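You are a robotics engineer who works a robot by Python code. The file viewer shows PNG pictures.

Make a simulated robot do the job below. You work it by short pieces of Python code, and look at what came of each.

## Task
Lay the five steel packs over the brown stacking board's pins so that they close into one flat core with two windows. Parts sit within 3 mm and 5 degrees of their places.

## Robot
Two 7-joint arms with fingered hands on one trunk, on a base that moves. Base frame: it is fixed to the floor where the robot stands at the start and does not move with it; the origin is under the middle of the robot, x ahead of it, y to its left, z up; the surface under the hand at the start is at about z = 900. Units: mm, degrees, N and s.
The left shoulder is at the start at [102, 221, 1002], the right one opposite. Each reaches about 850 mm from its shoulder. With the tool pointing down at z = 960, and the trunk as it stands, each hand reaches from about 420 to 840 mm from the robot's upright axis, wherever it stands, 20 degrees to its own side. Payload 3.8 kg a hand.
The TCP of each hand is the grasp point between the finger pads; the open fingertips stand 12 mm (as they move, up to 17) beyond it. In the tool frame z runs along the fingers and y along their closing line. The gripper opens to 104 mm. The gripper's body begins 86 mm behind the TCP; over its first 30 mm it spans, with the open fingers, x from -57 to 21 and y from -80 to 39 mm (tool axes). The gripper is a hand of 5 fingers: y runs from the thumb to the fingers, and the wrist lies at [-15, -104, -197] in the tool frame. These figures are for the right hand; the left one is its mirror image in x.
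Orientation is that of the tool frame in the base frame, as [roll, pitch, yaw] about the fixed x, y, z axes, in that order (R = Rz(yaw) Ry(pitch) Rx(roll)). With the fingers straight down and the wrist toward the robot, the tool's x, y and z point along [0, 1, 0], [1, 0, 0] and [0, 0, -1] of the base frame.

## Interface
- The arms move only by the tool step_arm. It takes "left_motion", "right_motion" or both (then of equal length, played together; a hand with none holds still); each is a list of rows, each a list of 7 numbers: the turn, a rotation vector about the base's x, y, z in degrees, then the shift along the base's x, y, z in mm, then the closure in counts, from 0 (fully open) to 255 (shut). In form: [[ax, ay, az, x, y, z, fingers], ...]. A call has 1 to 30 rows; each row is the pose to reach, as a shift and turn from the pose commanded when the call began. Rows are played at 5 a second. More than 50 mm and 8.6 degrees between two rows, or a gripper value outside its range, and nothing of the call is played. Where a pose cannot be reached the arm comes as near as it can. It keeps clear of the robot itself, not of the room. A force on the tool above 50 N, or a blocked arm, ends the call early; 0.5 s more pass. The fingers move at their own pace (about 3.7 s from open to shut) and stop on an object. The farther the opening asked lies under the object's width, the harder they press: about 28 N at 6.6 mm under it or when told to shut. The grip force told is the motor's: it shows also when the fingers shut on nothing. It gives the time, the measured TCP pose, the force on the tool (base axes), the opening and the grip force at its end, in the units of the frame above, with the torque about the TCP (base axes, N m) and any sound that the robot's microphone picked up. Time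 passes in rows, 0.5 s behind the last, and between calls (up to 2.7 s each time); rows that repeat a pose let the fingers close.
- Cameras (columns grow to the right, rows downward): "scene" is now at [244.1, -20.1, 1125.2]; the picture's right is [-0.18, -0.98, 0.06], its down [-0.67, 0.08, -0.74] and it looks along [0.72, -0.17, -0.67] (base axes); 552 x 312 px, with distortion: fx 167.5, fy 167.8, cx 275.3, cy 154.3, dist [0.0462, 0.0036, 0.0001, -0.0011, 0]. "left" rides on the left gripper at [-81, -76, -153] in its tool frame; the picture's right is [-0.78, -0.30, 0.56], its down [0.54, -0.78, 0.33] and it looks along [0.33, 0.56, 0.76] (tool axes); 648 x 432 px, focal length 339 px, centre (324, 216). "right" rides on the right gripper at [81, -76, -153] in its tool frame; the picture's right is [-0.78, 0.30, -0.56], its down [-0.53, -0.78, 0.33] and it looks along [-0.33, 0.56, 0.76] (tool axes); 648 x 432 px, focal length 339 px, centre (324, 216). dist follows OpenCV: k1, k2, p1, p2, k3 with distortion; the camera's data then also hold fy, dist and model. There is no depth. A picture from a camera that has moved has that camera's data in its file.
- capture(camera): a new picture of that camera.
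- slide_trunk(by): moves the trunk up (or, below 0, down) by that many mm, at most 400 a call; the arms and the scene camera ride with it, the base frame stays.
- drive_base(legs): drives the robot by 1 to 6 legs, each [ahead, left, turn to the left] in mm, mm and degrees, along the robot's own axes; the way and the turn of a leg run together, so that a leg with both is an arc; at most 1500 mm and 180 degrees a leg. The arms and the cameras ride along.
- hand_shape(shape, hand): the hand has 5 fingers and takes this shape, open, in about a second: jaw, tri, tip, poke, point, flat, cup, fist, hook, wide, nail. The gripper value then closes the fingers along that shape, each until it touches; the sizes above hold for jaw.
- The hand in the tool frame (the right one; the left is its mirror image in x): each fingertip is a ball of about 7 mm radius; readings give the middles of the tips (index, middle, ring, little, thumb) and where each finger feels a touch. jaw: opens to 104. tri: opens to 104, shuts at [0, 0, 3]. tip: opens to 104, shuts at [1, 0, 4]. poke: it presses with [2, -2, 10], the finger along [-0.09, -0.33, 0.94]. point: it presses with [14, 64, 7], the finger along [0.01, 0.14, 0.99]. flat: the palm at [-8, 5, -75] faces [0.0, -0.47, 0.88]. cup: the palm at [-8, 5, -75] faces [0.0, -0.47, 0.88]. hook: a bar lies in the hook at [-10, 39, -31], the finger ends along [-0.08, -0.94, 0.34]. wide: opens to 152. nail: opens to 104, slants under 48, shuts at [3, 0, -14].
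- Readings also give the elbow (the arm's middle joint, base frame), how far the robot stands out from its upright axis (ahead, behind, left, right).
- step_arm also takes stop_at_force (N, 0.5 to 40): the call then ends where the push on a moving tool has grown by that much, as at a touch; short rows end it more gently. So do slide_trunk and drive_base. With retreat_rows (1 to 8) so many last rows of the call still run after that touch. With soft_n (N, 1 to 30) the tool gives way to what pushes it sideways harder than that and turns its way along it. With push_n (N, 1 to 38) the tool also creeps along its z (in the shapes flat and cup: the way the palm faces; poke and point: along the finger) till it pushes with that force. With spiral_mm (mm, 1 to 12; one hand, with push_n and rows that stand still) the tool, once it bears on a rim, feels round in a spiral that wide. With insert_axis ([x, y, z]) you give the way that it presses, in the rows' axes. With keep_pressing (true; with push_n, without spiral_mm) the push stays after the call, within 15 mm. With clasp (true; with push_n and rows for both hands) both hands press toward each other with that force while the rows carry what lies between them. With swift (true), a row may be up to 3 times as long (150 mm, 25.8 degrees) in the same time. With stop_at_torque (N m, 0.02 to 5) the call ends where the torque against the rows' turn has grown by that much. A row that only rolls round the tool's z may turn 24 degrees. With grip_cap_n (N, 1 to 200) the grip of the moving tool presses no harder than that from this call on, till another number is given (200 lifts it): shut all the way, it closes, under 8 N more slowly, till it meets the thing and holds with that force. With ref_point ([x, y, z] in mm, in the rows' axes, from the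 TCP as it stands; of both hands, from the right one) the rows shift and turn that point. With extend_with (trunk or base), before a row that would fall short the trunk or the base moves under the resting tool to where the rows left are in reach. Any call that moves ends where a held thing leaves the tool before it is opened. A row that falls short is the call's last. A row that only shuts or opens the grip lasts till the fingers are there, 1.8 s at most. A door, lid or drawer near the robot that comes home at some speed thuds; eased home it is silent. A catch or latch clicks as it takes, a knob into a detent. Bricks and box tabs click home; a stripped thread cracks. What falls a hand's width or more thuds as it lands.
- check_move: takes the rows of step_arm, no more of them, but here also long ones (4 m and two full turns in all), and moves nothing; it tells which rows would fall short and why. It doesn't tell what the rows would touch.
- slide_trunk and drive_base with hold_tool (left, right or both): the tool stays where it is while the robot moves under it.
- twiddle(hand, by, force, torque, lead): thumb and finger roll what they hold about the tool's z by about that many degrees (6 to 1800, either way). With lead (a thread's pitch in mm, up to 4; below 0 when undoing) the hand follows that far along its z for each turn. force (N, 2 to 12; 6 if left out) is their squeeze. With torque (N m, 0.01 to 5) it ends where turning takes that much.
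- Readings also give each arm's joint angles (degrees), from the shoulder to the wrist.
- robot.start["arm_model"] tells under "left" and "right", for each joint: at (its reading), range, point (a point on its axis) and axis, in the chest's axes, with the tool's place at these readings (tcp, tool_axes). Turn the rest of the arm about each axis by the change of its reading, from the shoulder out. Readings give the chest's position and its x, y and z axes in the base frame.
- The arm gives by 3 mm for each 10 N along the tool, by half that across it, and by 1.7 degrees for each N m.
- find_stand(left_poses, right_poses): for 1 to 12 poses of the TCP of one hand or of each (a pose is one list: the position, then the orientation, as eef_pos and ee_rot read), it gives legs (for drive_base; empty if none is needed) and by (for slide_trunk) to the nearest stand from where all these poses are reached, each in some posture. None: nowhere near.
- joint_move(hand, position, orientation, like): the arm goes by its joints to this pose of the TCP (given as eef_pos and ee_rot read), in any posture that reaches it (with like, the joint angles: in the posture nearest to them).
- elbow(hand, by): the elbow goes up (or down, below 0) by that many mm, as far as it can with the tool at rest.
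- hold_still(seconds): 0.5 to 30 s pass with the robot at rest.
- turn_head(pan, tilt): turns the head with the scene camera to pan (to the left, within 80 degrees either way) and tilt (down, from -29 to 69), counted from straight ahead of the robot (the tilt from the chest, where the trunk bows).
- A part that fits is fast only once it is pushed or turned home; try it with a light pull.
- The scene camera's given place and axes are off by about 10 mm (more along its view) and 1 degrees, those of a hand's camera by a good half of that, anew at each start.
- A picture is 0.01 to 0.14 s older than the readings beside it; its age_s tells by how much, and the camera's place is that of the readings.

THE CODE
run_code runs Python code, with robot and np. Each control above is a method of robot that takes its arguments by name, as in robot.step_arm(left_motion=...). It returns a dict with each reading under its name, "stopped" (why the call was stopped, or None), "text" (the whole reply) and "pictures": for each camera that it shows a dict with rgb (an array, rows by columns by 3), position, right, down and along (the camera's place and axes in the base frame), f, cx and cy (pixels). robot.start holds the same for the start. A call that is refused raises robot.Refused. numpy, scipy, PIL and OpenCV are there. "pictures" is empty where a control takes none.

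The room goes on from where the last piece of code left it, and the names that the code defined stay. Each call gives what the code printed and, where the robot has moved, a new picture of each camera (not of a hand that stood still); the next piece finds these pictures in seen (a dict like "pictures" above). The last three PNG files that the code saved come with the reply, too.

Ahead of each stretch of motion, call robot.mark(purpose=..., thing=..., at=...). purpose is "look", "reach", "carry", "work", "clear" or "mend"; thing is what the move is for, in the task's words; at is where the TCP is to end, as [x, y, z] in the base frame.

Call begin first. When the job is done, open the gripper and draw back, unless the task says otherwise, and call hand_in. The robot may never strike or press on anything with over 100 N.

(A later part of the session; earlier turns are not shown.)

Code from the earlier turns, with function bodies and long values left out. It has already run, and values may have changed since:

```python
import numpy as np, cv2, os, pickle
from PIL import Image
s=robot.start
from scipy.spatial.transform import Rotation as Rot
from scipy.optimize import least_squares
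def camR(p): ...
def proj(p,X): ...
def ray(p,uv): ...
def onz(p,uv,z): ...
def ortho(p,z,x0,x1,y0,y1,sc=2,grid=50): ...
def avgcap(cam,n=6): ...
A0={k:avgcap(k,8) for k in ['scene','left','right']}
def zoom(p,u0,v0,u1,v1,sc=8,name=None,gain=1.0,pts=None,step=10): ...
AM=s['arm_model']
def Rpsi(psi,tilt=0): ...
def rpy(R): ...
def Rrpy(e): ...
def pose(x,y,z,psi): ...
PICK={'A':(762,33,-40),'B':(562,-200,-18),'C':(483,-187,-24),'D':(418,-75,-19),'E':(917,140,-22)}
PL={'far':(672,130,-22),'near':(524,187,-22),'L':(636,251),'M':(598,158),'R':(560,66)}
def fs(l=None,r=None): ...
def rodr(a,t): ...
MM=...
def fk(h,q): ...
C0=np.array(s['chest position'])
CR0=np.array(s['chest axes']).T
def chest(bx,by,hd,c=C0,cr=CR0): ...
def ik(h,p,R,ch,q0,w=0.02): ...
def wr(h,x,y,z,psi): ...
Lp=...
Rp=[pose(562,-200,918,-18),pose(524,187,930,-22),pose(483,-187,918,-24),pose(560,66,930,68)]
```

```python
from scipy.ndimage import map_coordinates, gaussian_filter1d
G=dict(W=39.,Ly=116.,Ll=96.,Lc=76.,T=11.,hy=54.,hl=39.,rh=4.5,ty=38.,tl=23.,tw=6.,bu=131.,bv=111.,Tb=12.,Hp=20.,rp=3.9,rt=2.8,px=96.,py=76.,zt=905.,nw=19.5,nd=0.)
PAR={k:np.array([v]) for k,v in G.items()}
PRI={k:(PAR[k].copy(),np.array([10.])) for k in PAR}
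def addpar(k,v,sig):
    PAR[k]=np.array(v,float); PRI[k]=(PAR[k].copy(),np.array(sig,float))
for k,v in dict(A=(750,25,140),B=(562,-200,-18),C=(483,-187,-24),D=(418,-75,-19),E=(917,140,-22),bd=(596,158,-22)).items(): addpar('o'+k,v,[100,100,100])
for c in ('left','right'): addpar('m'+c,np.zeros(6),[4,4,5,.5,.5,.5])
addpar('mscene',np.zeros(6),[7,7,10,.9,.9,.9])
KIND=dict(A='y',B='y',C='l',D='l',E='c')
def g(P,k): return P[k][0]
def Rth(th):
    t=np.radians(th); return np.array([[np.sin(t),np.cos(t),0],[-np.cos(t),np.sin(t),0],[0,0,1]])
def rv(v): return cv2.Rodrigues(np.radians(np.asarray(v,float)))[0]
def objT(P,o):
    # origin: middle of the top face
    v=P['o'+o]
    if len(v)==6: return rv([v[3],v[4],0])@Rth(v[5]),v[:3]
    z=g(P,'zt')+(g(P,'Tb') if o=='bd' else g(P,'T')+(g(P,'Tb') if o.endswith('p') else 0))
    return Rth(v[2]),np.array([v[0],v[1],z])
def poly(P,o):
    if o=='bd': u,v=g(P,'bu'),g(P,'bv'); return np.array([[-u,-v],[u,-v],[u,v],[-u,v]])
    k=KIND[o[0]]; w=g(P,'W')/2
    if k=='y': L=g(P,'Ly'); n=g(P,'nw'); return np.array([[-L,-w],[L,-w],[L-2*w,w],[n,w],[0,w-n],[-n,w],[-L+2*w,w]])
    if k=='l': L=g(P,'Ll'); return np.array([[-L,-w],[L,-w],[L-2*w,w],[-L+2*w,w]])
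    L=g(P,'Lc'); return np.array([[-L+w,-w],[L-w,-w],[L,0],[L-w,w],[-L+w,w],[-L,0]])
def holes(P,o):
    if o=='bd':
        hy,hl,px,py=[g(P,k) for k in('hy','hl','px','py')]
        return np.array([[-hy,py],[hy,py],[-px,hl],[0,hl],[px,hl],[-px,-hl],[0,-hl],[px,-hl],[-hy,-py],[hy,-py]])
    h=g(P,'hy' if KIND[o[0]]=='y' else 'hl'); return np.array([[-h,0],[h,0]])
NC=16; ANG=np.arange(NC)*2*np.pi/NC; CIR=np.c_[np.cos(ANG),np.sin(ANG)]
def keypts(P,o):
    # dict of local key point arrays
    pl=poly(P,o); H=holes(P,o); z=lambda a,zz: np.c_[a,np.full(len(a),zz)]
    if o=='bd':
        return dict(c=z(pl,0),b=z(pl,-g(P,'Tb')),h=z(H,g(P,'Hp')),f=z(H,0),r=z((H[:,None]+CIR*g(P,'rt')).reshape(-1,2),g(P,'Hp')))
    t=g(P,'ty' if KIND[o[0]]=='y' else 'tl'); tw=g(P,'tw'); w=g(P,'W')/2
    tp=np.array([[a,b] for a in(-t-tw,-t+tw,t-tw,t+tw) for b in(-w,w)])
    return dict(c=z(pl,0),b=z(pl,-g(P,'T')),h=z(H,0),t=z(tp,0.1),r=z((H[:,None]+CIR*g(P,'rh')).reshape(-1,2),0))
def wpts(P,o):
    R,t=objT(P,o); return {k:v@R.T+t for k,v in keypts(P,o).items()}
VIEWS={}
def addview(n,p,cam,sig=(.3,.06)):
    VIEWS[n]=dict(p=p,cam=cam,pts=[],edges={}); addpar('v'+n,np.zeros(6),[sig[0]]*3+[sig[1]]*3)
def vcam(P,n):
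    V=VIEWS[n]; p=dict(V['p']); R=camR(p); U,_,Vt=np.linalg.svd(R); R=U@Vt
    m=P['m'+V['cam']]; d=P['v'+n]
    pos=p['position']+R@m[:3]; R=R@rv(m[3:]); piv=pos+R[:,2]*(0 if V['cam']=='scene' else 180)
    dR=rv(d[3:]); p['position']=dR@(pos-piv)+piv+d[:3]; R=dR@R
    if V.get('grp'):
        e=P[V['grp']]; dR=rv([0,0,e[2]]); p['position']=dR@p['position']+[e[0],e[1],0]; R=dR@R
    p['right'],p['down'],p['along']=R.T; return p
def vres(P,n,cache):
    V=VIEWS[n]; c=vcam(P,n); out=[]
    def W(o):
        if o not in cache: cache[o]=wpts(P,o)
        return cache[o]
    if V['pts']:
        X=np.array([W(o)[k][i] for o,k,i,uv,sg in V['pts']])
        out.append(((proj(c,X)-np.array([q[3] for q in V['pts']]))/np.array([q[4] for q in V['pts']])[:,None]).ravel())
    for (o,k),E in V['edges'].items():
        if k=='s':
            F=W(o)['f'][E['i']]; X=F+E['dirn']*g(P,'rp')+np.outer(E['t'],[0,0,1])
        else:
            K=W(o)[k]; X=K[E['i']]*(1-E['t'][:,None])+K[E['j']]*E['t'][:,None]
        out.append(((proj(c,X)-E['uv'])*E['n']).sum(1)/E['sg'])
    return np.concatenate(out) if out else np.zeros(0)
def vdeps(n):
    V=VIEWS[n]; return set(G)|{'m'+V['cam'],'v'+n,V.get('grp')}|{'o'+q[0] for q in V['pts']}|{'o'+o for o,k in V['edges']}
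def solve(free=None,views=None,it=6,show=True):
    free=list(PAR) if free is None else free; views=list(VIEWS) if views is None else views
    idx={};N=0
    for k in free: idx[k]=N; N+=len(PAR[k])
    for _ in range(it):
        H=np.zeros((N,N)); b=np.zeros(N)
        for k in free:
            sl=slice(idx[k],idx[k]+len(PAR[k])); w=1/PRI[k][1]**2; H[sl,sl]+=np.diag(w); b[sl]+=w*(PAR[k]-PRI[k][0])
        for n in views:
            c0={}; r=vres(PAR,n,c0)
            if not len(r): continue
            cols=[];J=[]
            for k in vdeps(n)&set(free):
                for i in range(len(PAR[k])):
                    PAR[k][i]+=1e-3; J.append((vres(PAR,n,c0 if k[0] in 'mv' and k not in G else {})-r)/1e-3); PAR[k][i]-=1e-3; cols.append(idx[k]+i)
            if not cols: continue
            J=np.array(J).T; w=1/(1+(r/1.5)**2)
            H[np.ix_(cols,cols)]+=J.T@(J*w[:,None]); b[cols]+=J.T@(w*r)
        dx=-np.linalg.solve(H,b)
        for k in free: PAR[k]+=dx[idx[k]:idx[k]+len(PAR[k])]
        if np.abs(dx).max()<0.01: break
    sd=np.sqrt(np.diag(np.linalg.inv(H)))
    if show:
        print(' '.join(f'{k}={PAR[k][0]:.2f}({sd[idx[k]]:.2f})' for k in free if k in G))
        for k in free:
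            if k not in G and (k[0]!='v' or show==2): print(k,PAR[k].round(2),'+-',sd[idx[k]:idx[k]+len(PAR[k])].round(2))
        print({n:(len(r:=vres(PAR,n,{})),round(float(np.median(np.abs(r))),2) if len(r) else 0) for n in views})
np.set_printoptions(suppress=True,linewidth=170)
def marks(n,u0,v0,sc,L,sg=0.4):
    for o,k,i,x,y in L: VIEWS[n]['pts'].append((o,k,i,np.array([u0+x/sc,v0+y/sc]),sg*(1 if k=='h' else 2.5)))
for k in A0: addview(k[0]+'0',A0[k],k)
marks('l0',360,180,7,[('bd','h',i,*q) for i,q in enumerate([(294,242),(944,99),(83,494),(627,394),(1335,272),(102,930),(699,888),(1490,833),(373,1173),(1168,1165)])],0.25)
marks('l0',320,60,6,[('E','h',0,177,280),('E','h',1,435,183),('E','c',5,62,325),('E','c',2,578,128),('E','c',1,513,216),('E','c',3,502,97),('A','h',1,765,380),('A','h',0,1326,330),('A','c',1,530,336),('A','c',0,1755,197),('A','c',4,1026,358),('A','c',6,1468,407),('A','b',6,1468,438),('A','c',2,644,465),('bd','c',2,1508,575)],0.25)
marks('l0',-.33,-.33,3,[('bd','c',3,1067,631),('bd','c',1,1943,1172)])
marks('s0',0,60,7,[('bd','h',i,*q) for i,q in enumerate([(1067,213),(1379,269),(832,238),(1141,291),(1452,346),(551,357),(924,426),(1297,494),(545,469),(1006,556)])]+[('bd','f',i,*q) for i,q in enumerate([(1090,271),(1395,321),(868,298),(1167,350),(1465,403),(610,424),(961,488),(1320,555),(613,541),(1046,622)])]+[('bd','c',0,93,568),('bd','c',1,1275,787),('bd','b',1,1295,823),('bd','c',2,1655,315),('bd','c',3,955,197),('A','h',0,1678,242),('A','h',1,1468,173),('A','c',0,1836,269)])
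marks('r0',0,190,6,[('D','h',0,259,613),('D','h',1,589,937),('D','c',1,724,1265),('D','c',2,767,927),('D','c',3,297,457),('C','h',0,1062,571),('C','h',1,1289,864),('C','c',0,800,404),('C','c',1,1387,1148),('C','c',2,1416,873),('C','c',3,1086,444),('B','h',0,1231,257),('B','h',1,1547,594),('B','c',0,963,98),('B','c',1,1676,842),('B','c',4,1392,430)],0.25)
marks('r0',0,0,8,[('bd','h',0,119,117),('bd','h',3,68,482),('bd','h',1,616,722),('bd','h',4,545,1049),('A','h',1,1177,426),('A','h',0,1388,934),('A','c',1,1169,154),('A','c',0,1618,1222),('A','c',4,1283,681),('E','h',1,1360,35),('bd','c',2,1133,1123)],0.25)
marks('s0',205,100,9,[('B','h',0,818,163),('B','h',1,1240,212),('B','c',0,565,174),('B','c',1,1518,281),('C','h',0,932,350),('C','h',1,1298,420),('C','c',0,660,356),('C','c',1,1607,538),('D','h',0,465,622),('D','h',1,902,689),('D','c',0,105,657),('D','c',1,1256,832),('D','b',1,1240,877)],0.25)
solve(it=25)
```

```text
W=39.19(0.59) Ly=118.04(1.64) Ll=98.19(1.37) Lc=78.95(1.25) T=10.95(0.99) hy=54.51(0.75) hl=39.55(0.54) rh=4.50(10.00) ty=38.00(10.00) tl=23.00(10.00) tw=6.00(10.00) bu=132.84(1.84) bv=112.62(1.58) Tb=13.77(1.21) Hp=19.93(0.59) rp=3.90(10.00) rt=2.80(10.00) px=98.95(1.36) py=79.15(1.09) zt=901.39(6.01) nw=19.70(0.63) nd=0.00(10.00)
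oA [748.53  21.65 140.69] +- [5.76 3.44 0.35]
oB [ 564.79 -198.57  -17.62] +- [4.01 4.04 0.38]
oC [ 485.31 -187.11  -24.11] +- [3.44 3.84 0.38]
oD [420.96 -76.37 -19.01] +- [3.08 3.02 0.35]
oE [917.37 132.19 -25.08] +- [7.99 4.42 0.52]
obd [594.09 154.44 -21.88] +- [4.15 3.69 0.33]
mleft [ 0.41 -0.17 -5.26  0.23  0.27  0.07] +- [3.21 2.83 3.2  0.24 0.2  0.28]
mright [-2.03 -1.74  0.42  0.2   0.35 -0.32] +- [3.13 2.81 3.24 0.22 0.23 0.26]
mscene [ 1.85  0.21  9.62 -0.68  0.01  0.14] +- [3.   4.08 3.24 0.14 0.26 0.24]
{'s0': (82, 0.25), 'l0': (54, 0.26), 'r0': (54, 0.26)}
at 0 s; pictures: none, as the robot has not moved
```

```python
ST={k:v for k,v in s.items() if k not in('pictures','arm_model')}
CMD={h:(np.array(ST[h+'_eef_pos']),Rrpy(ST[h+'_ee_rot'])) for h in('left','right')}
def row(h,p,R,f):
    p0,R0=CMD[h]; return [*map(float,np.degrees(Rot.from_matrix(R@R0.T).as_rotvec())),*map(float,np.array(p)-p0),float(f)]
def rel(st,x,y,z,ps):
    v=Rot.from_euler('z',-st[2],degrees=True).as_matrix()@np.array([x-st[0],y-st[1],z]); return v,Rpsi(ps-st[2])
def via(a,b): return [(*a[:2],980,a[2]),(*a[:2],918,a[2]),(*a[:2],980,a[2]),(*b[:2],980,b[2]),(*b[:2],931,b[2]),(*b[:2],980,b[2])]
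LP=via((748,22,-39),(667,125,-22))+via((917,132,-25),(594,154,-112))+via((421,-76,-19),(631,246,-112))
RP=via((565,-199,-18),(521,184,-22))+via((485,-187,-24),(557,62,68))
for st in [(130,220,-22),(150,225,-30),(120,240,-24)]:
    print(st)
    for h,L in(('left',LP),('right',RP)):
        print(h,robot.check_move(**{h+'_motion':[row(h,*rel(st,*q),100) for q in L]})['text'])
Image.fromarray(np.hstack([ortho(A0[k],0,-200,1800,-700,1500,.4,200) for k in('scene','left')])).save('z1.png')
```

```text
(130, 220, -22)
left every row is in reach
left fingertips at the last pose, as now bent (base frame): [[448.0, 154.0, 978.0], [465.0, 153.0, 977.0], [482.0, 152.0, 981.0], [497.0, 155.0, 1000.0], [454.0, 271.0, 979.0]]
right right hand would fall short: row 4, 5, 6, 7, 10, 11, 12 (row 4: the arm would meet the robot's body; short by 78.0 mm and 0.0 degrees; another posture of the arm reaches the last pose; with extend_with the robot looks for a place from which the rows are in reach)
right fingertips at the last pose, as now bent (base frame): [[448.0, 71.0, 977.0], [465.0, 72.0, 976.0], [482.0, 72.0, 980.0], [497.0, 70.0, 999.0], [454.0, -46.0, 978.0]]
(150, 225, -30)
left left hand would fall short: row 13, 14, 15, 16 (row 13: the arm would meet the robot's body; short by 104.0 mm and 34.0 degrees; another posture of the arm reaches the last pose; with extend_with the robot looks for a place from which the rows are in reach)
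left fingertips at the last pose, as now bent (base frame): [[407.0, 200.0, 978.0], [424.0, 202.0, 977.0], [441.0, 203.0, 981.0], [456.0, 208.0, 1000.0], [397.0, 317.0, 979.0]]
right right hand would fall short: row 4, 5, 6, 7, 10, 11, 12 (row 4: the arm would meet the robot's body; short by 112.0 mm and 1.0 degrees; another posture of the arm reaches the last pose; with extend_with the robot looks for a place from which the rows are in reach)
right fingertips at the last pose, as now bent (base frame): [[419.0, 118.0, 977.0], [436.0, 121.0, 976.0], [452.0, 124.0, 980.0], [468.0, 124.0, 999.0], [441.0, 3.0, 978.0]]
(120, 240, -24)
left every row is in reach
left fingertips at the last pose, as now bent (base frame): [[459.0, 155.0, 978.0], [476.0, 155.0, 977.0], [493.0, 154.0, 981.0], [508.0, 158.0, 1000.0], [461.0, 272.0, 979.0]]
right right hand would fall short: row 4, 5, 6, 7, 10, 11, 12 (row 4: the arm would meet the robot's body; short by 47.0 mm and 1.0 degrees; another posture of the arm reaches the last pose; with extend_with the robot looks for a place from which the rows are in reach)
right fingertips at the last pose, as now bent (base frame): [[463.0, 72.0, 977.0], [479.0, 74.0, 976.0], [496.0, 74.0, 980.0], [512.0, 73.0, 999.0], [473.0, -45.0, 978.0]]
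at 0 s; pictures: scene, z1.png
```

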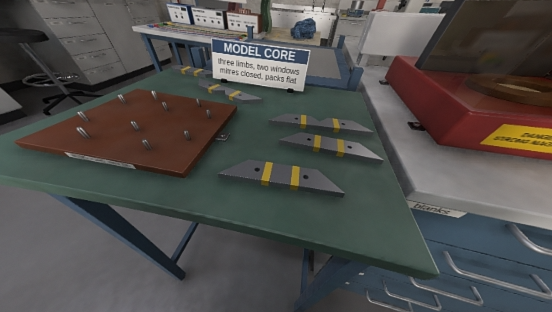

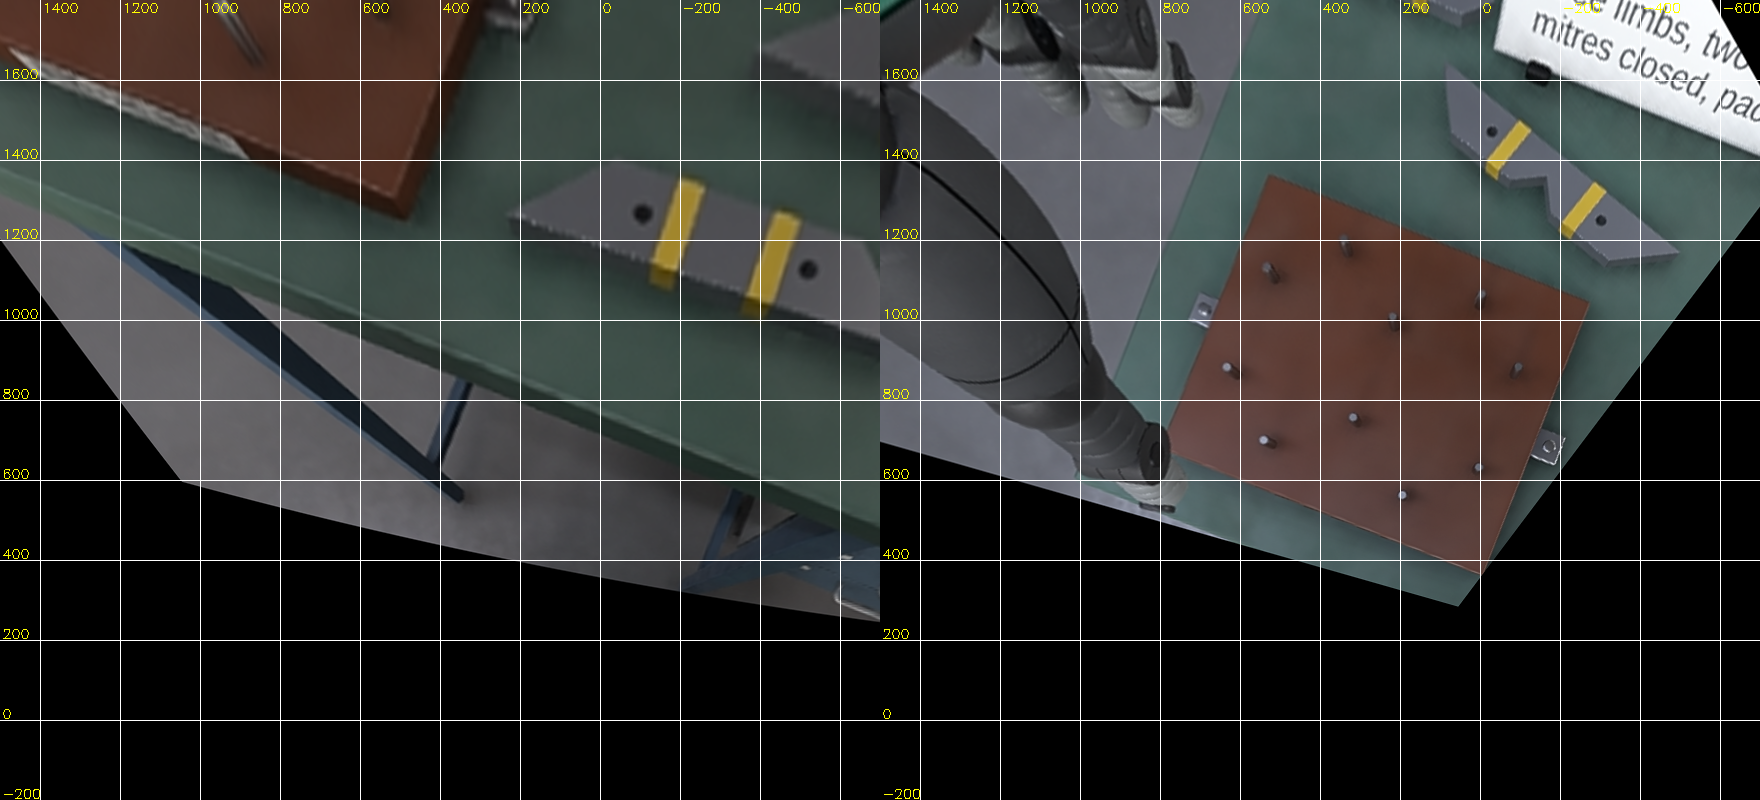

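```python
parkL=(np.array([520,420,1020.]),Rpsi(-20)); parkR=(np.array([520,-380,1020.]),Rpsi(0))
for st in [(130,220,-22),(120,240,-24),(120,240,-22),(110,220,-24),(125,260,-22),(110,250,-25)]:
    print(st,'v',round(.928*st[0]-.373*st[1]),'w',round(.373*st[0]+.928*st[1]))
    print(robot.check_move(left_motion=[row('left',*parkL,100)]*(len(RP)+1),right_motion=[row('right',*parkR,100)]+[row('right',*rel(st,*q),100) for q in RP])['text'].split('\n')[0])
    print(robot.check_move(right_motion=[row('right',*parkR,100)]*(len(LP)),left_motion=[row('left',*rel(st,*q),100) for q in LP])['text'].split('\n')[0])
```

```text
(130, 220, -22) v 39 w 253
right hand would fall short: row 5, 6, 7, 8, 11, 12, 13 (row 5: the arm would meet the robot's body; short by 71.0 mm and 0.0 degrees; another posture of the arm reaches the last pose; with extend_with the robot looks for a place from which the rows are in reach)
every row is in reach
(120, 240, -24) v 22 w 267
right hand would fall short: row 5, 6, 7, 8, 11, 12, 13 (row 5: the arm would meet the robot's body; short by 44.0 mm and 0.0 degrees; another posture of the arm reaches the last pose; with extend_with the robot looks for a place from which the rows are in reach)
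every row is in reach
(120, 240, -22) v 22 w 267
right hand would fall short: row 5, 6, 7, 8, 11, 12, 13 (row 5: the arm would meet the robot's body; short by 39.0 mm and 0.0 degrees; another posture of the arm reaches the last pose; with extend_with the robot looks for a place from which the rows are in reach)
every row is in reach
(110, 220, -24) v 20 w 245
right hand would fall short: row 5, 6, 7, 8, 11, 12, 13 (row 5: the arm would meet the robot's body; short by 33.0 mm and 0.0 degrees; another posture of the arm reaches the last pose; with extend_with the robot looks for a place from which the rows are in reach)
every row is in reach
(125, 260, -22) v 19 w 288
right hand would fall short: row 5, 6, 7, 8, 11, 12, 13 (row 5: the arm would meet the robot's body; short by 31.0 mm and 0.0 degrees; another posture of the arm reaches the last pose; with extend_with the robot looks for a place from which the rows are in reach)
every row is in reach
(110, 250, -25) v 9 w 273
right hand would fall short: row 5, 6, 7, 11, 12, 13 (row 5: the arm would meet the robot's body; short by 17.0 mm and 0.0 degrees; another posture of the arm reaches the last pose; with extend_with the robot looks for a place from which the rows are in reach)
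every row is in reach
at 0 s; pictures: scene
```

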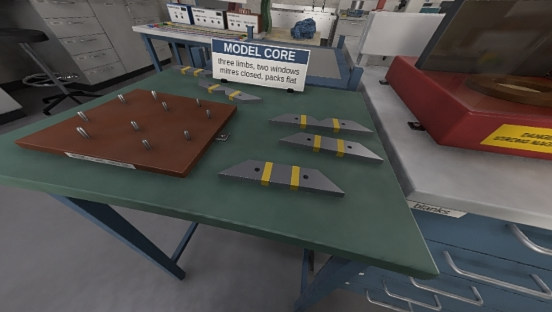

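```python
LOG=[]
def upd(r,hs=('left','right'),quiet=False):
    ST.update({k:v for k,v in r.items() if k!='pictures'}); LOG.append({k:v for k,v in r.items() if k!='pictures'})
    if quiet: return
    print('t',r.get('clock'),'stopped:',r['stopped'])
    for h in hs:
        print(h,*[f"{k}={r.get(h+'_'+k)}" for k in('eef_pos','ee_rot','contact_force','ft_torque','gripper_width','grip_force','fingertips','joint angles','elbow')])
    known={h+'_'+k for h in('left','right') for k in('eef_pos','ee_rot','contact_force','ft_torque','gripper_width','grip_force','fingertips','joint angles','elbow','shape')}|{'clock','stopped'}
    print(' | '.join(l for l in r['text'].split('\n') if l.split(':')[0] not in known))
robot.mark(purpose='reach',thing='steel packs (working height)',at=ST['left_eef_pos'])
upd(robot.slide_trunk(by=170,hold_tool='both'))
robot.mark(purpose='look',thing='stacking board and the floor before the table',at=ST['left_eef_pos'])
upd(robot.turn_head(pan=25,tilt=55),())
```

```text
t 3.2 stopped: None
left eef_pos=[555.9, 194.1, 1164.6] ee_rot=[-179.8, 0.0, 90.0] contact_force=[0.5, -0.2, 0.2] ft_torque=[0.03, -0.02, 0.01] gripper_width=103.7 grip_force=0.0 fingertips=[[-5.1, 57.8, 3.0], [11.9, 58.7, 3.9], [28.2, 60.1, 0.3], [42.9, 56.6, -18.6], [-0.7, -59.5, 1.5]] joint angles=[95.6, 48.2, -62.5, 99.3, 66.6, -92.3, 44.8] elbow=[252.5, 419.6, 1211.1]
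right eef_pos=[461.8, -185.4, 1217.2] ee_rot=[-179.9, 0.0, 90.0] contact_force=[0.5, 0.5, 0.2] ft_torque=[-0.02, -0.01, -0.01] gripper_width=103.7 grip_force=0.1 fingertips=[[6.2, 58.5, 3.0], [-11.6, 59.0, 3.5], [-28.1, 59.4, 0.5], [-43.8, 56.6, -19.7], [1.0, -58.9, 1.9]] joint angles=[122.7, 58.2, -81.9, 113.9, -94.6, 92.0, -124.7] elbow=[193.7, -453.2, 1284.3]
trunk travel left (down, up): [-270.0, 186.0] | robot x, y, heading: [0.7, 1.5, 0.0] | stands out: [632.0, 316.0, 499.0, 523.0] | chest position: [-2.9, 0.8, 1198.5] | chest axes: [[0.9957, 0.0, -0.0928], [0.0, 1.0, 0.0], [0.0928, 0.0, 0.9957]] | head pan, tilt: [-10.9, 23.9]
t 4.7 stopped: None
trunk travel left (down, up): [-270.0, 186.0] | robot x, y, heading: [0.6, 1.5, 0.0] | stands out: [632.0, 316.0, 498.0, 523.0] | chest position: [-3.5, 0.3, 1198.4] | chest axes: [[0.9957, 0.0, -0.0922], [0.0, 1.0, 0.0], [0.0922, 0.0, 0.9957]] | head pan, tilt: [25.0, 55.1]
at 5 s; pictures: scene
```

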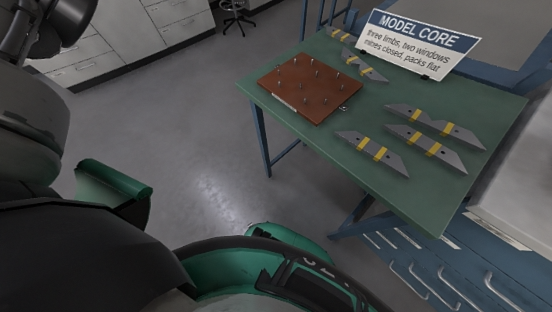

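```python
S1=avgcap('scene',4); print({k:v for k,v in S1.items() if k!='rgb'})
zoom(S1,40,90,440,312,4.5,'z1.png',1.7,step=20)
Image.fromarray(np.hstack([np.clip(ortho(S1,z,-200,700,-500,600,.8,100)*1.6,0,255).astype(np.uint8) for z in(0,250)])).save('z2.png')
CMD={h:(np.array(ST[h+'_eef_pos']),Rrpy(ST[h+'_ee_rot'])) for h in('left','right')}
for st in [(130,220,-22),(150,225,-24),(165,215,-24),(180,215,-22),(165,180,-28),(190,200,-25),(170,150,-30)]:
    print(st,'v',round(.928*st[0]-.373*st[1]),'w',round(.373*st[0]+.928*st[1]))
    print(robot.check_move(left_motion=[row('left',*parkL,100)]*(len(RP)+1),right_motion=[row('right',*parkR,100)]+[row('right',*rel(st,*q),100) for q in RP])['text'].split('\n')[0])
    print(robot.check_move(right_motion=[row('right',*parkR,100)]*(len(LP)),left_motion=[row('left',*rel(st,*q),100) for q in LP])['text'].split('\n')[0])
```

```text
scene noise 1.0818404829991002
{'position': array([ 109.8,   34. , 1299.9]), 'right': array([ 0.4215, -0.906 , -0.0391]), 'down': array([-0.7925, -0.3471, -0.5014]), 'along': array([ 0.4407,  0.2423, -0.8643]), 'f': 167.5, 'cx': 275.3, 'cy': 154.3, 'fy': 167.8, 'dist': array([ 0.0462,  0.0036,  0.0001, -0.0011,  0.    ]), 'model': 'radial', 'age_s': 0.05}
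(130, 220, -22) v 39 w 253
right hand would fall short: row 11, 12, 13 (row 11: joint 7 at its end (1 is at the shoulder); short by 100.0 mm and 35.0 degrees; another posture of the arm reaches the last pose; with extend_with the robot looks for a place from which the rows are in reach)
left hand would fall short: row 8 (row 8: the arm is stretched; short by 10.0 mm and 0.0 degrees; another posture of the arm reaches the last pose; with extend_with the robot looks for a place from which the rows are in reach)
(150, 225, -24) v 55 w 265
right hand would fall short: row 11, 12, 13 (row 11: joint 7 at its end (1 is at the shoulder); short by 101.0 mm and 36.0 degrees; another posture of the arm reaches the last pose; with extend_with the robot looks for a place from which the rows are in reach)
every row is in reach
(165, 215, -24) v 73 w 261
right hand would fall short: row 11, 12, 13 (row 11: joint 7 at its end (1 is at the shoulder); short by 93.0 mm and 33.0 degrees; another posture of the arm reaches the last pose; with extend_with the robot looks for a place from which the rows are in reach)
every row is in reach
(180, 215, -22) v 87 w 267
right hand would fall short: row 11, 12, 13 (row 11: joint 7 at its end (1 is at the shoulder); short by 85.0 mm and 31.0 degrees; another posture of the arm reaches the last pose; with extend_with the robot looks for a place from which the rows are in reach)
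every row is in reach
(165, 180, -28) v 86 w 229
right hand would fall short: row 11, 12, 13 (row 11: joint 7 at its end (1 is at the shoulder); short by 81.0 mm and 29.0 degrees; another posture of the arm reaches the last pose; with extend_with the robot looks for a place from which the rows are in reach)
every row is in reach
(190, 200, -25) v 102 w 256
right hand would fall short: row 11, 12, 13 (row 11: joint 7 at its end (1 is at the shoulder); short by 71.0 mm and 28.0 degrees; another posture of the arm reaches the last pose; with extend_with the robot looks for a place from which the rows are in reach)
every row is in reach
(170, 150, -30) v 102 w 203
right hand would fall short: row 11, 12, 13 (row 11: joint 7 at its end (1 is at the shoulder); short by 66.0 mm and 24.0 degrees; another posture of the arm reaches the last pose; with extend_with the robot looks for a place from which the rows are in reach)
left hand would fall short: row 13, 16, 17, 18 (row 13: joint 4 at its end (1 is at the shoulder); short by 166.0 mm and 54.0 degrees; another posture of the arm reaches the last pose; with extend_with the robot looks for a place from which the rows are in reach)
at 5 s; pictures: scene, z1.png, z2.png
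```

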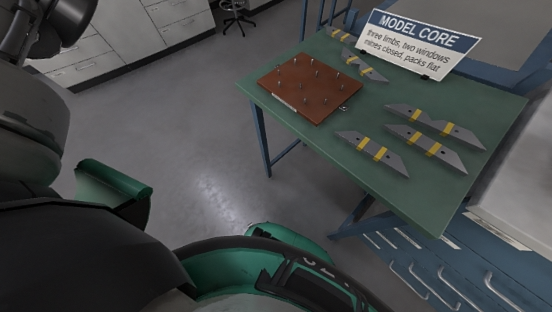

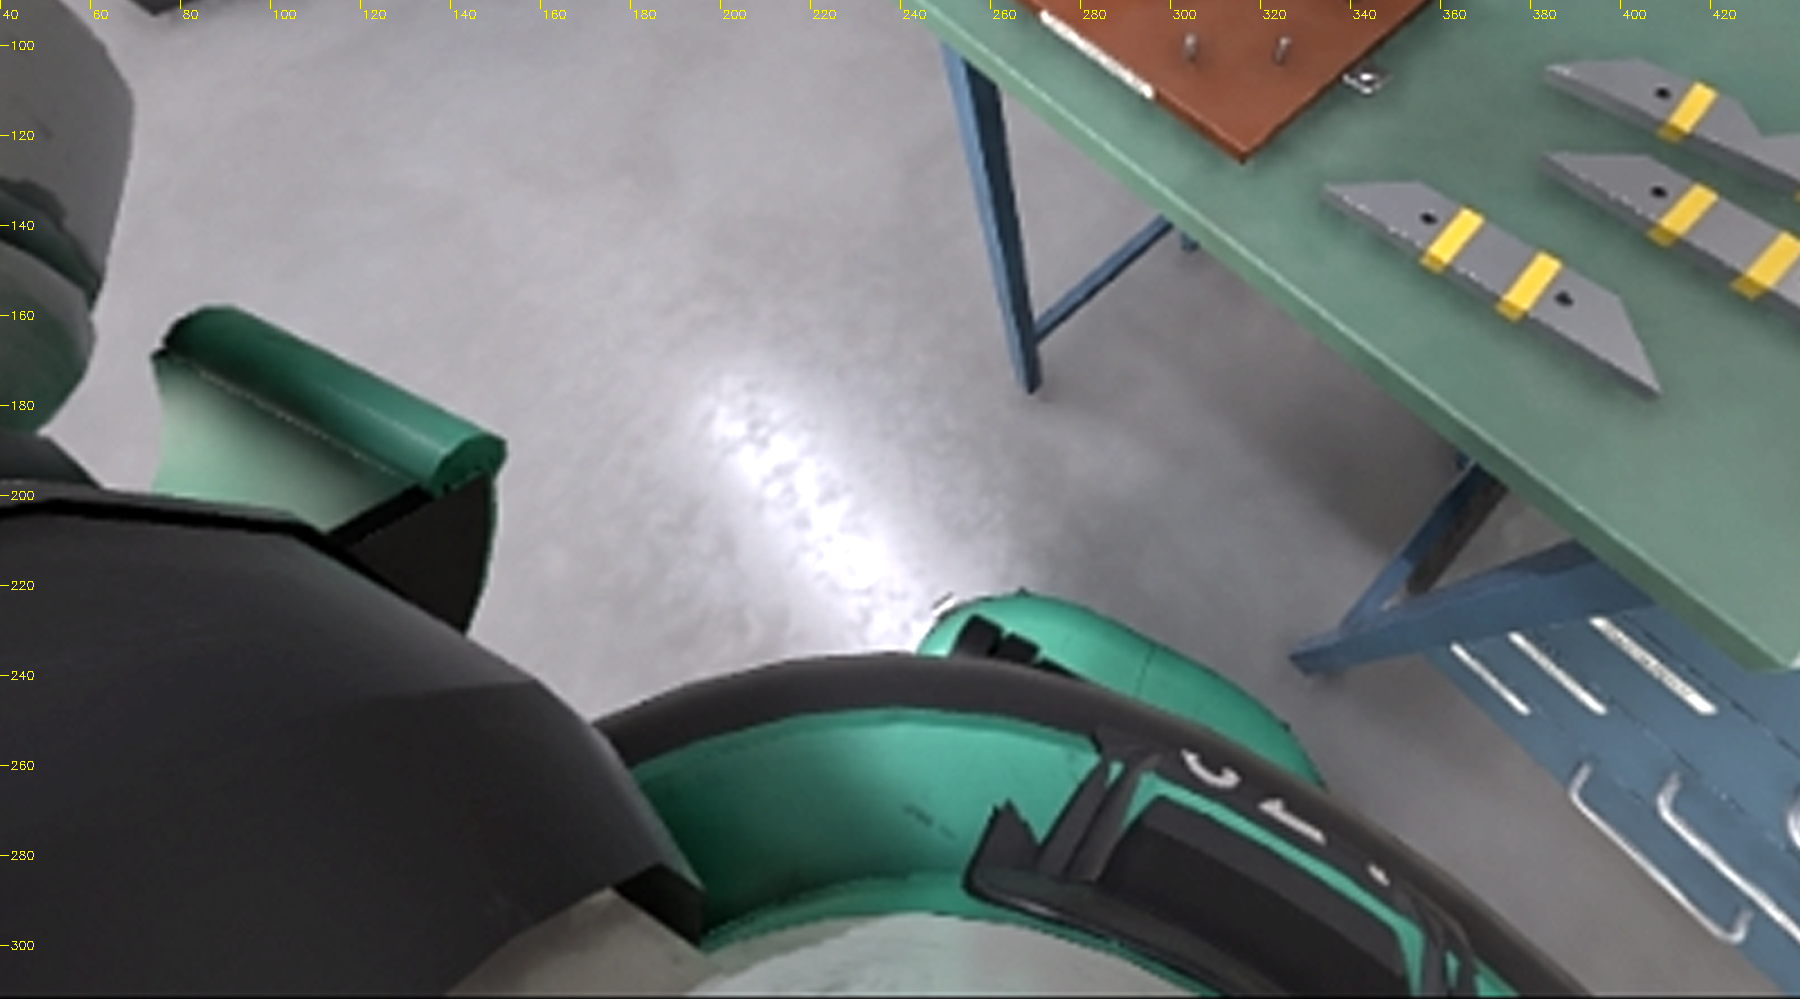

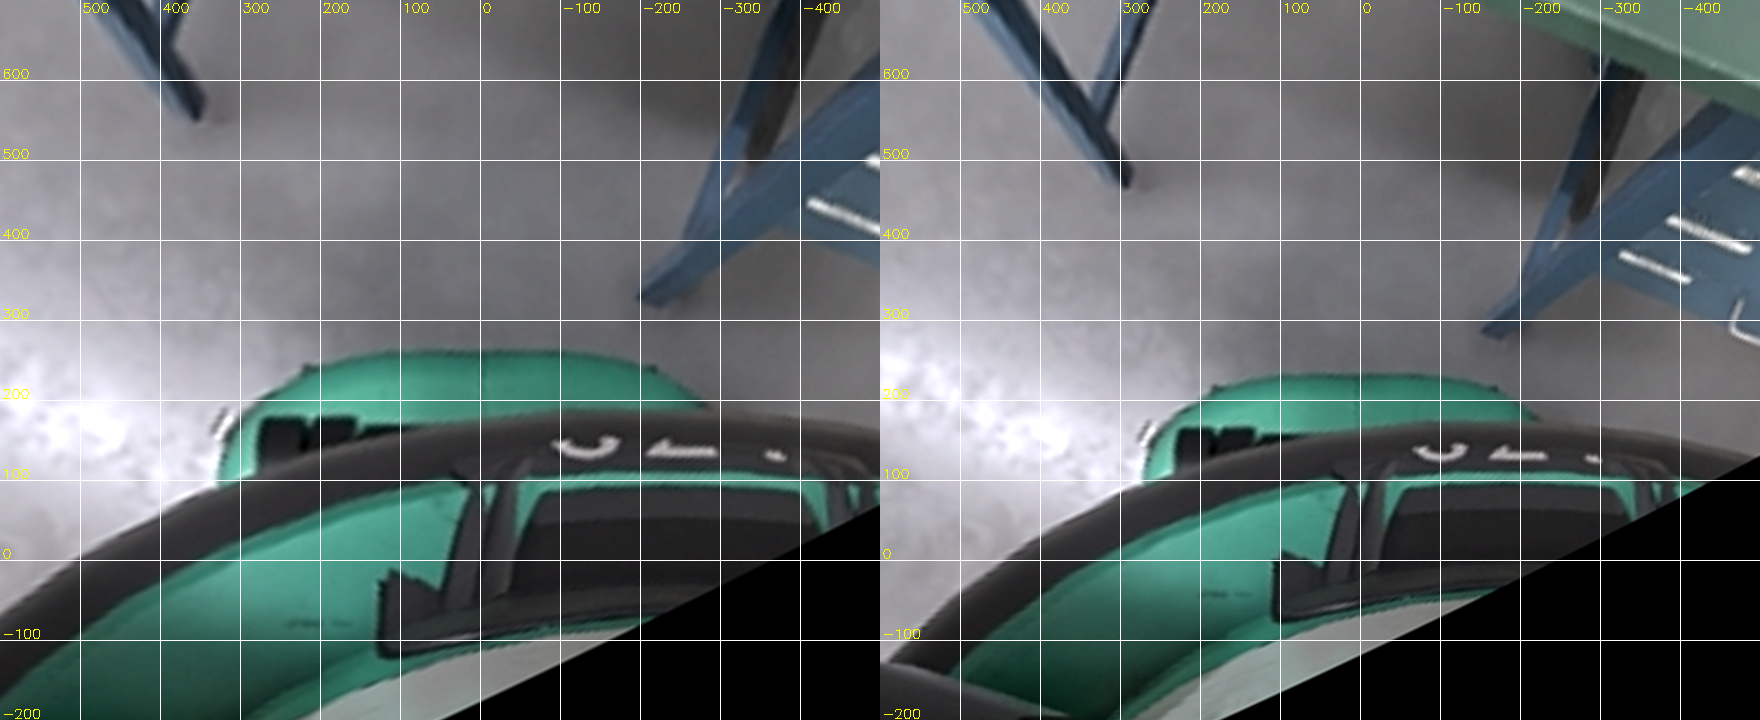

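```python
C1=np.array(ST['chest position']); CR1=np.array(ST['chest axes']).T
rng=np.random.default_rng(0)
def sols(h,q,st,n=40):
    ch=chest(*st,C1,CR1); out=[]
    for i in range(n):
        m=MM[h]; q0=rng.uniform(m['rng'][:,0],m['rng'][:,1])
        a,e,pts=ik(h,q[:3],Rpsi(q[3]),ch,q0,0.003)
        if e<1: out.append(np.r_[a,pts[3]])
    out=np.array(out)
    if len(out): out=out[np.lexsort((out[:,9],np.sign(out[:,5])))]
    return out
st=(175,212,-23)
for h,q in [('right',(485,-187,918,-24)),('right',(557,62,931,68)),('left',(557,62,931,68))]:
    print(h,q); print(sols(h,q,st,60).round())
```

```text
right (485, -187, 918, -24)
[[   8.    8.    5.  131.    9.  -97.    2.  147.  -61.  908.]
 [   8.   10.    4.  131.   10.  -97.    4.  142.  -69.  909.]
 [   8.   10.    4.  131.   10.  -97.    5.  141.  -73.  910.]
 [  14.  -23.   16.  131.  -12.  -96.  -26.  227.   65.  930.]
 [   9.   43.   -8.  131.   29.  -87.   32.   86. -204.  982.]
 [  13.   54.  -14.  131.   34.  -81.   41.   78. -240. 1024.]
 [  16.   60.  -19.  131.   37.  -78.   46.   76. -256. 1050.]
 [  20.   65.  -25.  131.   39.  -75.   50.   76. -268. 1073.]
 [  27.   70.  -32.  131.   40.  -72.   54.   77. -278. 1096.]
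 [  40.   75.  -47.  131.   42.  -68.   58.   81. -287. 1125.]
 [  49.   76.  -57.  131.   43.  -66.   60.   83. -291. 1140.]
 [  53.   77.  -61.  131.   43.  -66.   61.   84. -292. 1144.]
 [  60.   78.  -69.  131.   44.  -65.   62.   85. -293. 1152.]
 [  82.   78.  -92.  131.   45.  -62.   66.   90. -296. 1174.]
 [  83.   78.  -93.  131.   45.  -62.   66.   91. -296. 1175.]
 [  97.   78. -108.  131.   45.  -60.   68.   94. -297. 1189.]
 [ -66.  104.   55.  131.   46.  -57.   71.  100. -298. 1209.]
 [ 123.   74. -135.  131.   46.  -55.   73.  105. -297. 1223.]
 [ 128.   72. -141.  131.   46.  -54.   75.  108. -296. 1233.]
 [ -32.  126.   14.  131.   45.  -40.   93.  151. -269. 1321.]
 [ -29.  133.   10.  131.   43.  -36.  101.  168. -253. 1345.]
 [ -27.  147.    4.  131.   34.  -28.  120.  205. -211. 1387.]
 [ -27.  147.    4.  131.   34.  -28.  120.  205. -211. 1387.]
 [ -27.  147.    4.  131.   34.  -28.  120.  205. -211. 1387.]
 [  17.   61.  -20.  131. -143.   77. -133.   76. -259. 1054.]
 [  17.   62.  -21.  131. -143.   77. -133.   76. -260. 1057.]
 [  47.   76.  -55.  131. -137.   67. -120.   82. -290. 1136.]
 [ 100.   78. -111.  131. -135.   59. -111.   95. -298. 1192.]
 [ 114.   76. -126.  131. -134.   57. -109.  100. -298. 1209.]
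 [ 118.   75. -130.  131. -134.   56. -108.  102. -297. 1214.]
 [ 127.   73. -139.  131. -134.   54. -105.  107. -296. 1230.]
 [ 134.   70. -147.  131. -134.   52. -102.  114. -294. 1247.]
 [ -27.  147.    4.  131. -146.   28.  -60.  205. -211. 1387.]]
right (557, 62, 931, 68)
[[  26.  -12.  -14.  107.   33. -115.  -56.  266.    5.  939.]
 [  37.   15.  -33.  107.   61.  -96.  -38.  259. -127.  965.]
 [  38.   16.  -34.  107.   62.  -95.  -37.  259. -133.  969.]
 [  43.   22.  -40.  107.   68.  -89.  -34.  259. -163.  989.]
 [  53.   31.  -53.  107.   77.  -78.  -31.  263. -205. 1032.]
 [  55.   32.  -55.  107.   78.  -76.  -30.  264. -210. 1040.]
 [  62.   35.  -63.  107.   83.  -70.  -29.  267. -226. 1068.]
 [  75.   39.  -78.  107.   91.  -61.  -29.  273. -244. 1114.]
 [  76.   39.  -79.  107.   92.  -60.  -29.  274. -245. 1119.]
 [  89.   40.  -94.  107.  101.  -51.  -30.  281. -250. 1166.]
 [ 100.   38. -107.  107.  110.  -43.  -33.  288. -247. 1208.]
 [ -66.  147.   58.  107.  126.  -33.  -41.  298. -230. 1263.]
 [ -66.  147.   58.  107.  126.  -33.  -41.  298. -230. 1263.]
 [ 125.   25. -136.  107.  151.  -25.  -59.  309. -198. 1313.]
 [  26.  -12.  -14.  107. -147.  115.  124.  266.    5.  939.]
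 [  34.    9.  -28.  107. -124.  101.  139.  259. -101.  954.]
 [  55.   32.  -55.  107. -102.   76.  150.  264. -209. 1039.]
 [  66.   37.  -68.  107.  -94.   67.  151.  269. -233. 1083.]
 [  67.   37.  -69.  107.  -93.   66.  151.  269. -235. 1087.]
 [  69.   38.  -71.  107.  -92.   65.  151.  270. -237. 1093.]
 [  86.   40.  -90.  107.  -81.   53.  150.  279. -250. 1155.]
 [  94.   39. -100.  107.  -75.   47.  149.  284. -250. 1186.]
 [  99.   38. -105.  107.  -72.   44.  148.  287. -248. 1202.]
 [ 102.   38. -108.  107.  -69.   42.  146.  289. -246. 1214.]
 [ -66.  147.   58.  107.  -54.   33.  139.  298. -230. 1263.]
 [ -66.  147.   58.  107.  -54.   33.  139.  298. -230. 1263.]
 [ -66.  147.   58.  107.  -54.   33.  139.  298. -230. 1263.]
 [ 116.   32. -125.  107.  -50.   31.  136.  300. -225. 1273.]]
left (557, 62, 931, 68)
[[ 120.   -5. -127.   89.  114.  -92.  169.  522.  250. 1302.]
 [ 125.   -9. -131.   89.  119.  -87.  167.  506.  240. 1318.]
 [ 126.  -10. -132.   89.  121.  -86.  166.  502.  237. 1322.]
 [  96.    6. -102.   89.  -93.  115.   -6.  565.  288. 1195.]
 [  96.    6. -102.   89.  -93.  115.   -6.  565.  288. 1195.]
 [  96.    6. -102.   89.  -93.  115.   -6.  565.  288. 1195.]
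 [  96.    6. -102.   89.  -93.  115.   -6.  565.  288. 1195.]
 [ 102.    4. -108.   89.  -86.  109.   -6.  561.  281. 1222.]
 [ 103.    4. -109.   89.  -86.  109.   -6.  560.  281. 1225.]
 [ 106.    3. -112.   89.  -82.  106.   -7.  556.  276. 1241.]
 [ 110.    1. -116.   89.  -78.  102.   -7.  550.  271. 1256.]
 [ 115.   -2. -121.   89.  -72.   97.   -9.  538.  261. 1280.]
 [ 138.  -23. -145.   89.  -40.   74.  -24.  438.  201. 1354.]]
at 5 s; pictures: none, as the robot has not moved
```

```python
addview('s1',S1,'scene',(1,.15))
robot.mark(purpose='reach',thing='steel packs (stand before the table)',at=[763,174,1165])
upd(robot.turn_head(pan=8,tilt=42),(),True)
upd(robot.drive_base(legs=[[130,243,-23]]))
```

```text
t 8.3 stopped: None
left eef_pos=[764.4, 176.7, 1164.5] ee_rot=[-179.9, 0.1, 66.6] contact_force=[-0.2, 0.2, 0.9] ft_torque=[-0.01, -0.02, 0.0] gripper_width=103.7 grip_force=0.0 fingertips=[[-5.1, 57.8, 3.0], [11.9, 58.7, 3.9], [28.2, 60.1, 0.3], [42.9, 56.6, -18.6], [-0.7, -59.5, 1.5]] joint angles=[95.6, 48.2, -62.5, 99.3, 66.6, -92.4, 44.8] elbow=[570.3, 500.7, 1210.3]
right eef_pos=[527.7, -134.3, 1219.0] ee_rot=[-179.9, 0.1, 66.8] contact_force=[-0.5, 0.8, 0.5] ft_torque=[-0.03, -0.01, 0.01] gripper_width=103.7 grip_force=0.1 fingertips=[[6.2, 58.5, 3.0], [-11.6, 59.0, 3.5], [-28.1, 59.4, 0.5], [-43.8, 56.6, -19.7], [1.0, -58.9, 1.9]] joint angles=[122.7, 58.1, -81.8, 113.9, -94.5, 92.1, -124.7] elbow=[174.4, -276.3, 1279.0]
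trunk travel left (down, up): [-270.0, 186.0] | robot x, y, heading: [175.9, 217.8, -23.5] | stands out: [632.0, 383.0, 500.0, 521.0] | chest position: [175.1, 219.2, 1199.0] | chest axes: [[0.9148, -0.3931, -0.093], [0.3947, 0.9188, -0.001], [0.0858, -0.0358, 0.9957]] | head pan, tilt: [8.1, 42.1]
at 8 s; pictures: scene, right, left
```

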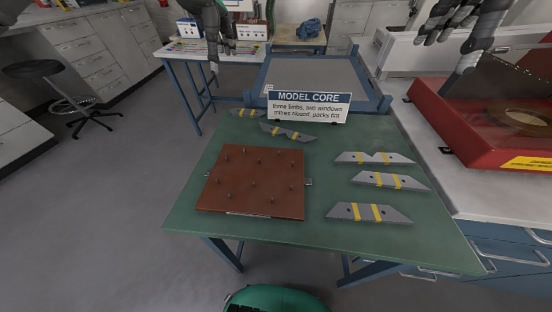

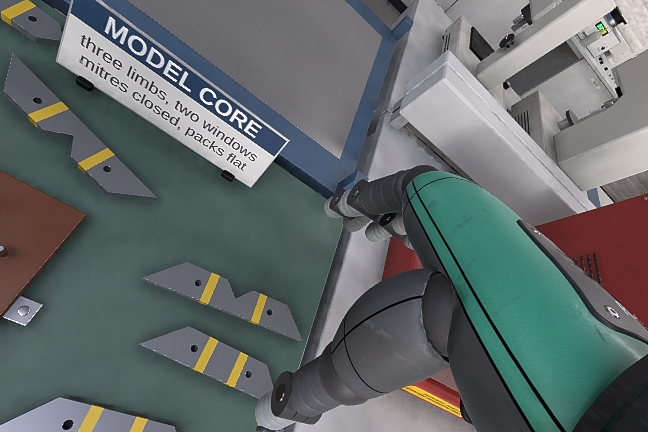

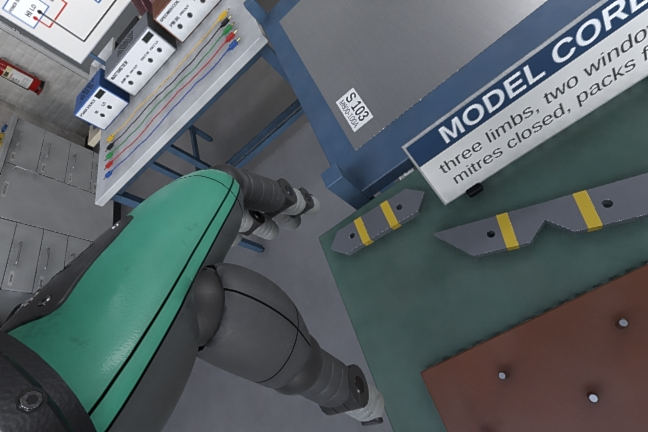

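```python
def overlay(n,objs,box=None,sc=3,name='z1.png',gain=1.3,th=1):
    c=vcam(PAR,n); H,Wd=c['rgb'].shape[:2]; box=box or (0,0,Wd,H)
    o=zoom(c,*box,sc,None,gain,step=20 if sc<6 else 10)
    def px(X): return ((proj(c,X)-box[:2])*sc*16).round().clip(-1e6,1e6).astype(np.int32)
    for ob in objs:
        K=wpts(PAR,ob)
        if (((K['c']-c['position'])@c['along'])>5).all():
            cv2.polylines(o,[px(K['c'])],True,(255,0,0),th,cv2.LINE_AA,4)
        for r in K['r'].reshape(-1,NC,3):
            if (r[0]-c['position'])@c['along']>5: cv2.polylines(o,[px(r)],True,(0,255,255),th,cv2.LINE_AA,4)
        if ob=='bd':
            for f in K['f']:
                if (f-c['position'])@c['along']>5: cv2.polylines(o,[px(f+np.c_[CIR,np.zeros(NC)]*g(PAR,'rp'))],True,(0,255,0),th,cv2.LINE_AA,4)
    for (ob,k),E in VIEWS[n]['edges'].items():
        for q in E['uv']: cv2.circle(o,tuple(int(v) for v in ((q-box[:2])*sc).round()),1,(255,255,255) if k!='b' else (0,0,255),-1)
    if name: Image.fromarray(o).save(name)
    return o
def findedge(im,uv,nr,rad,mode,minc):
    ts=np.arange(-rad-2,rad+2.01,.25); tg=np.c_[-nr[:,1],nr[:,0]]
    prof=0
    for w in(-.6,0,.6):
        Q=uv[:,None]+nr[:,None]*ts[None,:,None]+tg[:,None]*w
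        prof=prof+np.stack([map_coordinates(im[...,ch],[Q[...,1],Q[...,0]],order=1,mode='nearest') for ch in range(3)],-1)/3
    d=gaussian_filter1d(prof,2.5,axis=1,order=1)*4
    m=np.linalg.norm(d,axis=-1) if mode is None else d@np.asarray(mode,float)/np.linalg.norm(mode)
    m2=m*np.exp(-.5*(ts/(rad*1.0))**2); pk=np.zeros_like(m,bool); pk[:,1:-1]=(m[:,1:-1]>=m[:,:-2])&(m[:,1:-1]>m[:,2:])
    m2=np.where(pk&(np.abs(ts)<=rad),m2,-1); i=m2.argmax(1).clip(1,len(ts)-2); a=np.arange(len(uv))
    y0,y1,y2=m[a,i-1],m[a,i],m[a,i+1]; off=ts[i]+.25*np.clip(.5*(y0-y2)/(y0-2*y1+y2-1e-9),-1,1)
    return uv+nr*off[:,None],(m2[a,i]>0)&(y1>minc)
def occl(c,X,objs,me):
    bad=np.zeros(len(X),bool)
    for ob in objs:
        if ob==me or ob=='bd': continue
        R,t=objT(PAR,ob); o=(c['position']-t)@R; Y=(X-t)@R; pl=poly(PAR,ob).astype(np.float32)
        for z in(0,-g(PAR,'T')/2,-g(PAR,'T')+.5):
            lam=(z-o[2])/(Y[:,2]-o[2]); Q=o+(Y-o)*lam[:,None]
            bad|=np.array([0<l<1.003 and cv2.pointPolygonTest(pl,(float(q[0]),float(q[1])),True)>-2.5 for q,l in zip(Q,lam)])
    return bad
def measure(n,objs=None,rad=3,mask=None,use='cbtrs'):
    V=VIEWS[n]; c=vcam(PAR,n); im=c['rgb'].astype(float); H,Wd=im.shape[:2]
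    if objs is not None: V['objs']=objs
    if mask is not None: V['mask']=mask
    objs=V['objs']; M=np.zeros((H,Wd),np.uint8)
    for pl in V.get('mask',[]): cv2.fillPoly(M,[np.array(pl,np.int32)],1)
    V['edges']={}
    def okpts(X,ob):
        uv=proj(c,X); ok=((X-c['position'])@c['along']>20)&(uv[:,0]>4)&(uv[:,0]<Wd-5)&(uv[:,1]>4)&(uv[:,1]<H-5)
        ok&=M[uv[:,1].clip(0,H-1).astype(int),uv[:,0].clip(0,Wd-1).astype(int)]==0
        if ok.any(): ok[ok]=~occl(c,X[ok],objs,ob)
        return uv,ok
    def put(ob,k,**kw):
        E=V['edges'].get((ob,k)); V['edges'][(ob,k)]=kw if E is None else {a:np.concatenate([E[a],kw[a]]) for a in kw}
    def seg(ob,K,k,i,j,t,mode,minc,sg,r=rad):
        i=np.broadcast_to(i,t.shape); j=np.broadcast_to(j,t.shape)
        X=K[k][i]*(1-t[:,None])+K[k][j]*t[:,None]; uv,ok=okpts(X,ob)
        if not ok.any(): return
        tg=proj(c,X+(K[k][j]-K[k][i])*1e-3)-uv; tg/=np.linalg.norm(tg,axis=1,keepdims=True); nr=np.c_[-tg[:,1],tg[:,0]]
        q,f=findedge(im,uv[ok],nr[ok],r,mode,minc)
        if f.any(): put(ob,k,i=i[ok][f],j=j[ok][f],t=t[ok][f],uv=q[f],n=nr[ok][f],sg=np.full(f.sum(),sg))
    for ob in objs:
        K=wpts(PAR,ob); N=len(K['c']); R,t0=objT(PAR,ob)
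        for i in range(N):
            j=(i+1)%N; e=K['c'][j]-K['c'][i]; L=np.linalg.norm(e); out=np.cross(e/L,R[:,2]); mid=(K['c'][i]+K['c'][j])/2
            t=np.linspace(4/L,1-4/L,max(3,int(L/7))); front=(c['position']-mid)@out>0
            if not front: seg(ob,K,'c',i,j,t,None,5,.6)
            else:
                X=K['c'][i]*(1-t[:,None])+K['c'][j]*t[:,None]; a=proj(c,X); b=proj(c,X+K['b'][i]-K['c'][i]); tg=proj(c,X+e/L)-a; tg/=np.linalg.norm(tg,axis=1,keepdims=True)
                sep=np.abs((b-a)[:,0]*tg[:,1]-(b-a)[:,1]*tg[:,0]); t=t[sep>3.5]
                if len(t):
                    r=min(rad,max(1.2,np.median(sep)*.45)); seg(ob,K,'c',i,j,t,None,5,1.2,r); seg(ob,K,'b',i,j,t,None,4,1.2,r)
        if ob!='bd':
            for m in range(4): seg(ob,K,'t',2*m,2*m+1,np.linspace(.12,.88,6),np.array([1,1,-1.])*(1 if m%2==0 else -1),8,.5)
        for m in range(len(K['h'])):
            i=m*NC+np.arange(NC); j=m*NC+(np.arange(NC)+1)%NC
            rp_=np.linalg.norm(proj(c,K['r'][i])-proj(c,K['h'][m]),axis=1).min()
            if rp_>1.7 and not ob.endswith('p'): seg(ob,K,'r',i,j,np.full(NC,.5),[1,1,1] if ob!='bd' else [-.3,-1,-1],5,.5 if ob!='bd' else .7,min(rad,rp_*.9))
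            if ob=='bd':
                d=K['f'][m]-c['position']; sd=np.cross(d,[0,0,1]); sd/=np.linalg.norm(sd)
                if np.linalg.norm(proj(c,K['f'][m])-proj(c,K['h'][m]))<7 or np.linalg.norm(proj(c,K['f'][m]+sd*4)-proj(c,K['f'][m]))<2.5: continue
                for sgn in(1,-1):
                    t=np.linspace(2,15,5); X=K['f'][m]+sgn*sd*g(PAR,'rp')+np.outer(t,[0,0,1]); uv,ok=okpts(X,ob)
                    if not ok.any(): continue
                    tg=proj(c,X+[0,0,.1])-uv; tg/=np.linalg.norm(tg,axis=1,keepdims=True); nr=np.c_[-tg[:,1],tg[:,0]]
                    nr*=np.sign(((proj(c,X+sgn*sd)-uv)*nr).sum(1))[:,None]
                    q,f=findedge(im,uv[ok],nr[ok],min(rad,2),[1,0,0],3)
                    if f.any(): put(ob,'s',i=np.full(f.sum(),m),t=t[ok][f],dirn=np.tile(sgn*sd,(f.sum(),1)),uv=q[f],n=nr[ok][f],sg=np.full(f.sum(),.8))
HM_L=[[(0,320),(120,210),(205,158),(245,160),(325,190),(322,228),(275,250),(240,255),(300,295),(330,345),(392,385),(392,432),(0,432)]]
HM_R=[[(647-u,v) for u,v in HM_L[0]]]
A2={k:avgcap(k,5) for k in ['scene','left','right']}
addpar('g0',[0,0,0],[3,3,.3])
for n in('s0','l0','r0','s1'): VIEWS[n]['grp']='g0'
for k in A2: addview(k[0]+'2',A2[k],k,(.4,.1) if k!='scene' else (1,.15))
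ALL=['bd','A','B','C','D','E']
overlay('l2',ALL,(300,140,648,432),5,'z1.png'); overlay('r2',ALL,(0,0,340,432),4,'z2.png'); overlay('s2',ALL,(180,90,450,240),7,'z3.png');
```

```text
scene noise 1.0809938752578911
left noise 1.6597916394348207
right noise 2.7776746483428463
at 8 s; pictures: z1.png, z2.png, z3.png
```

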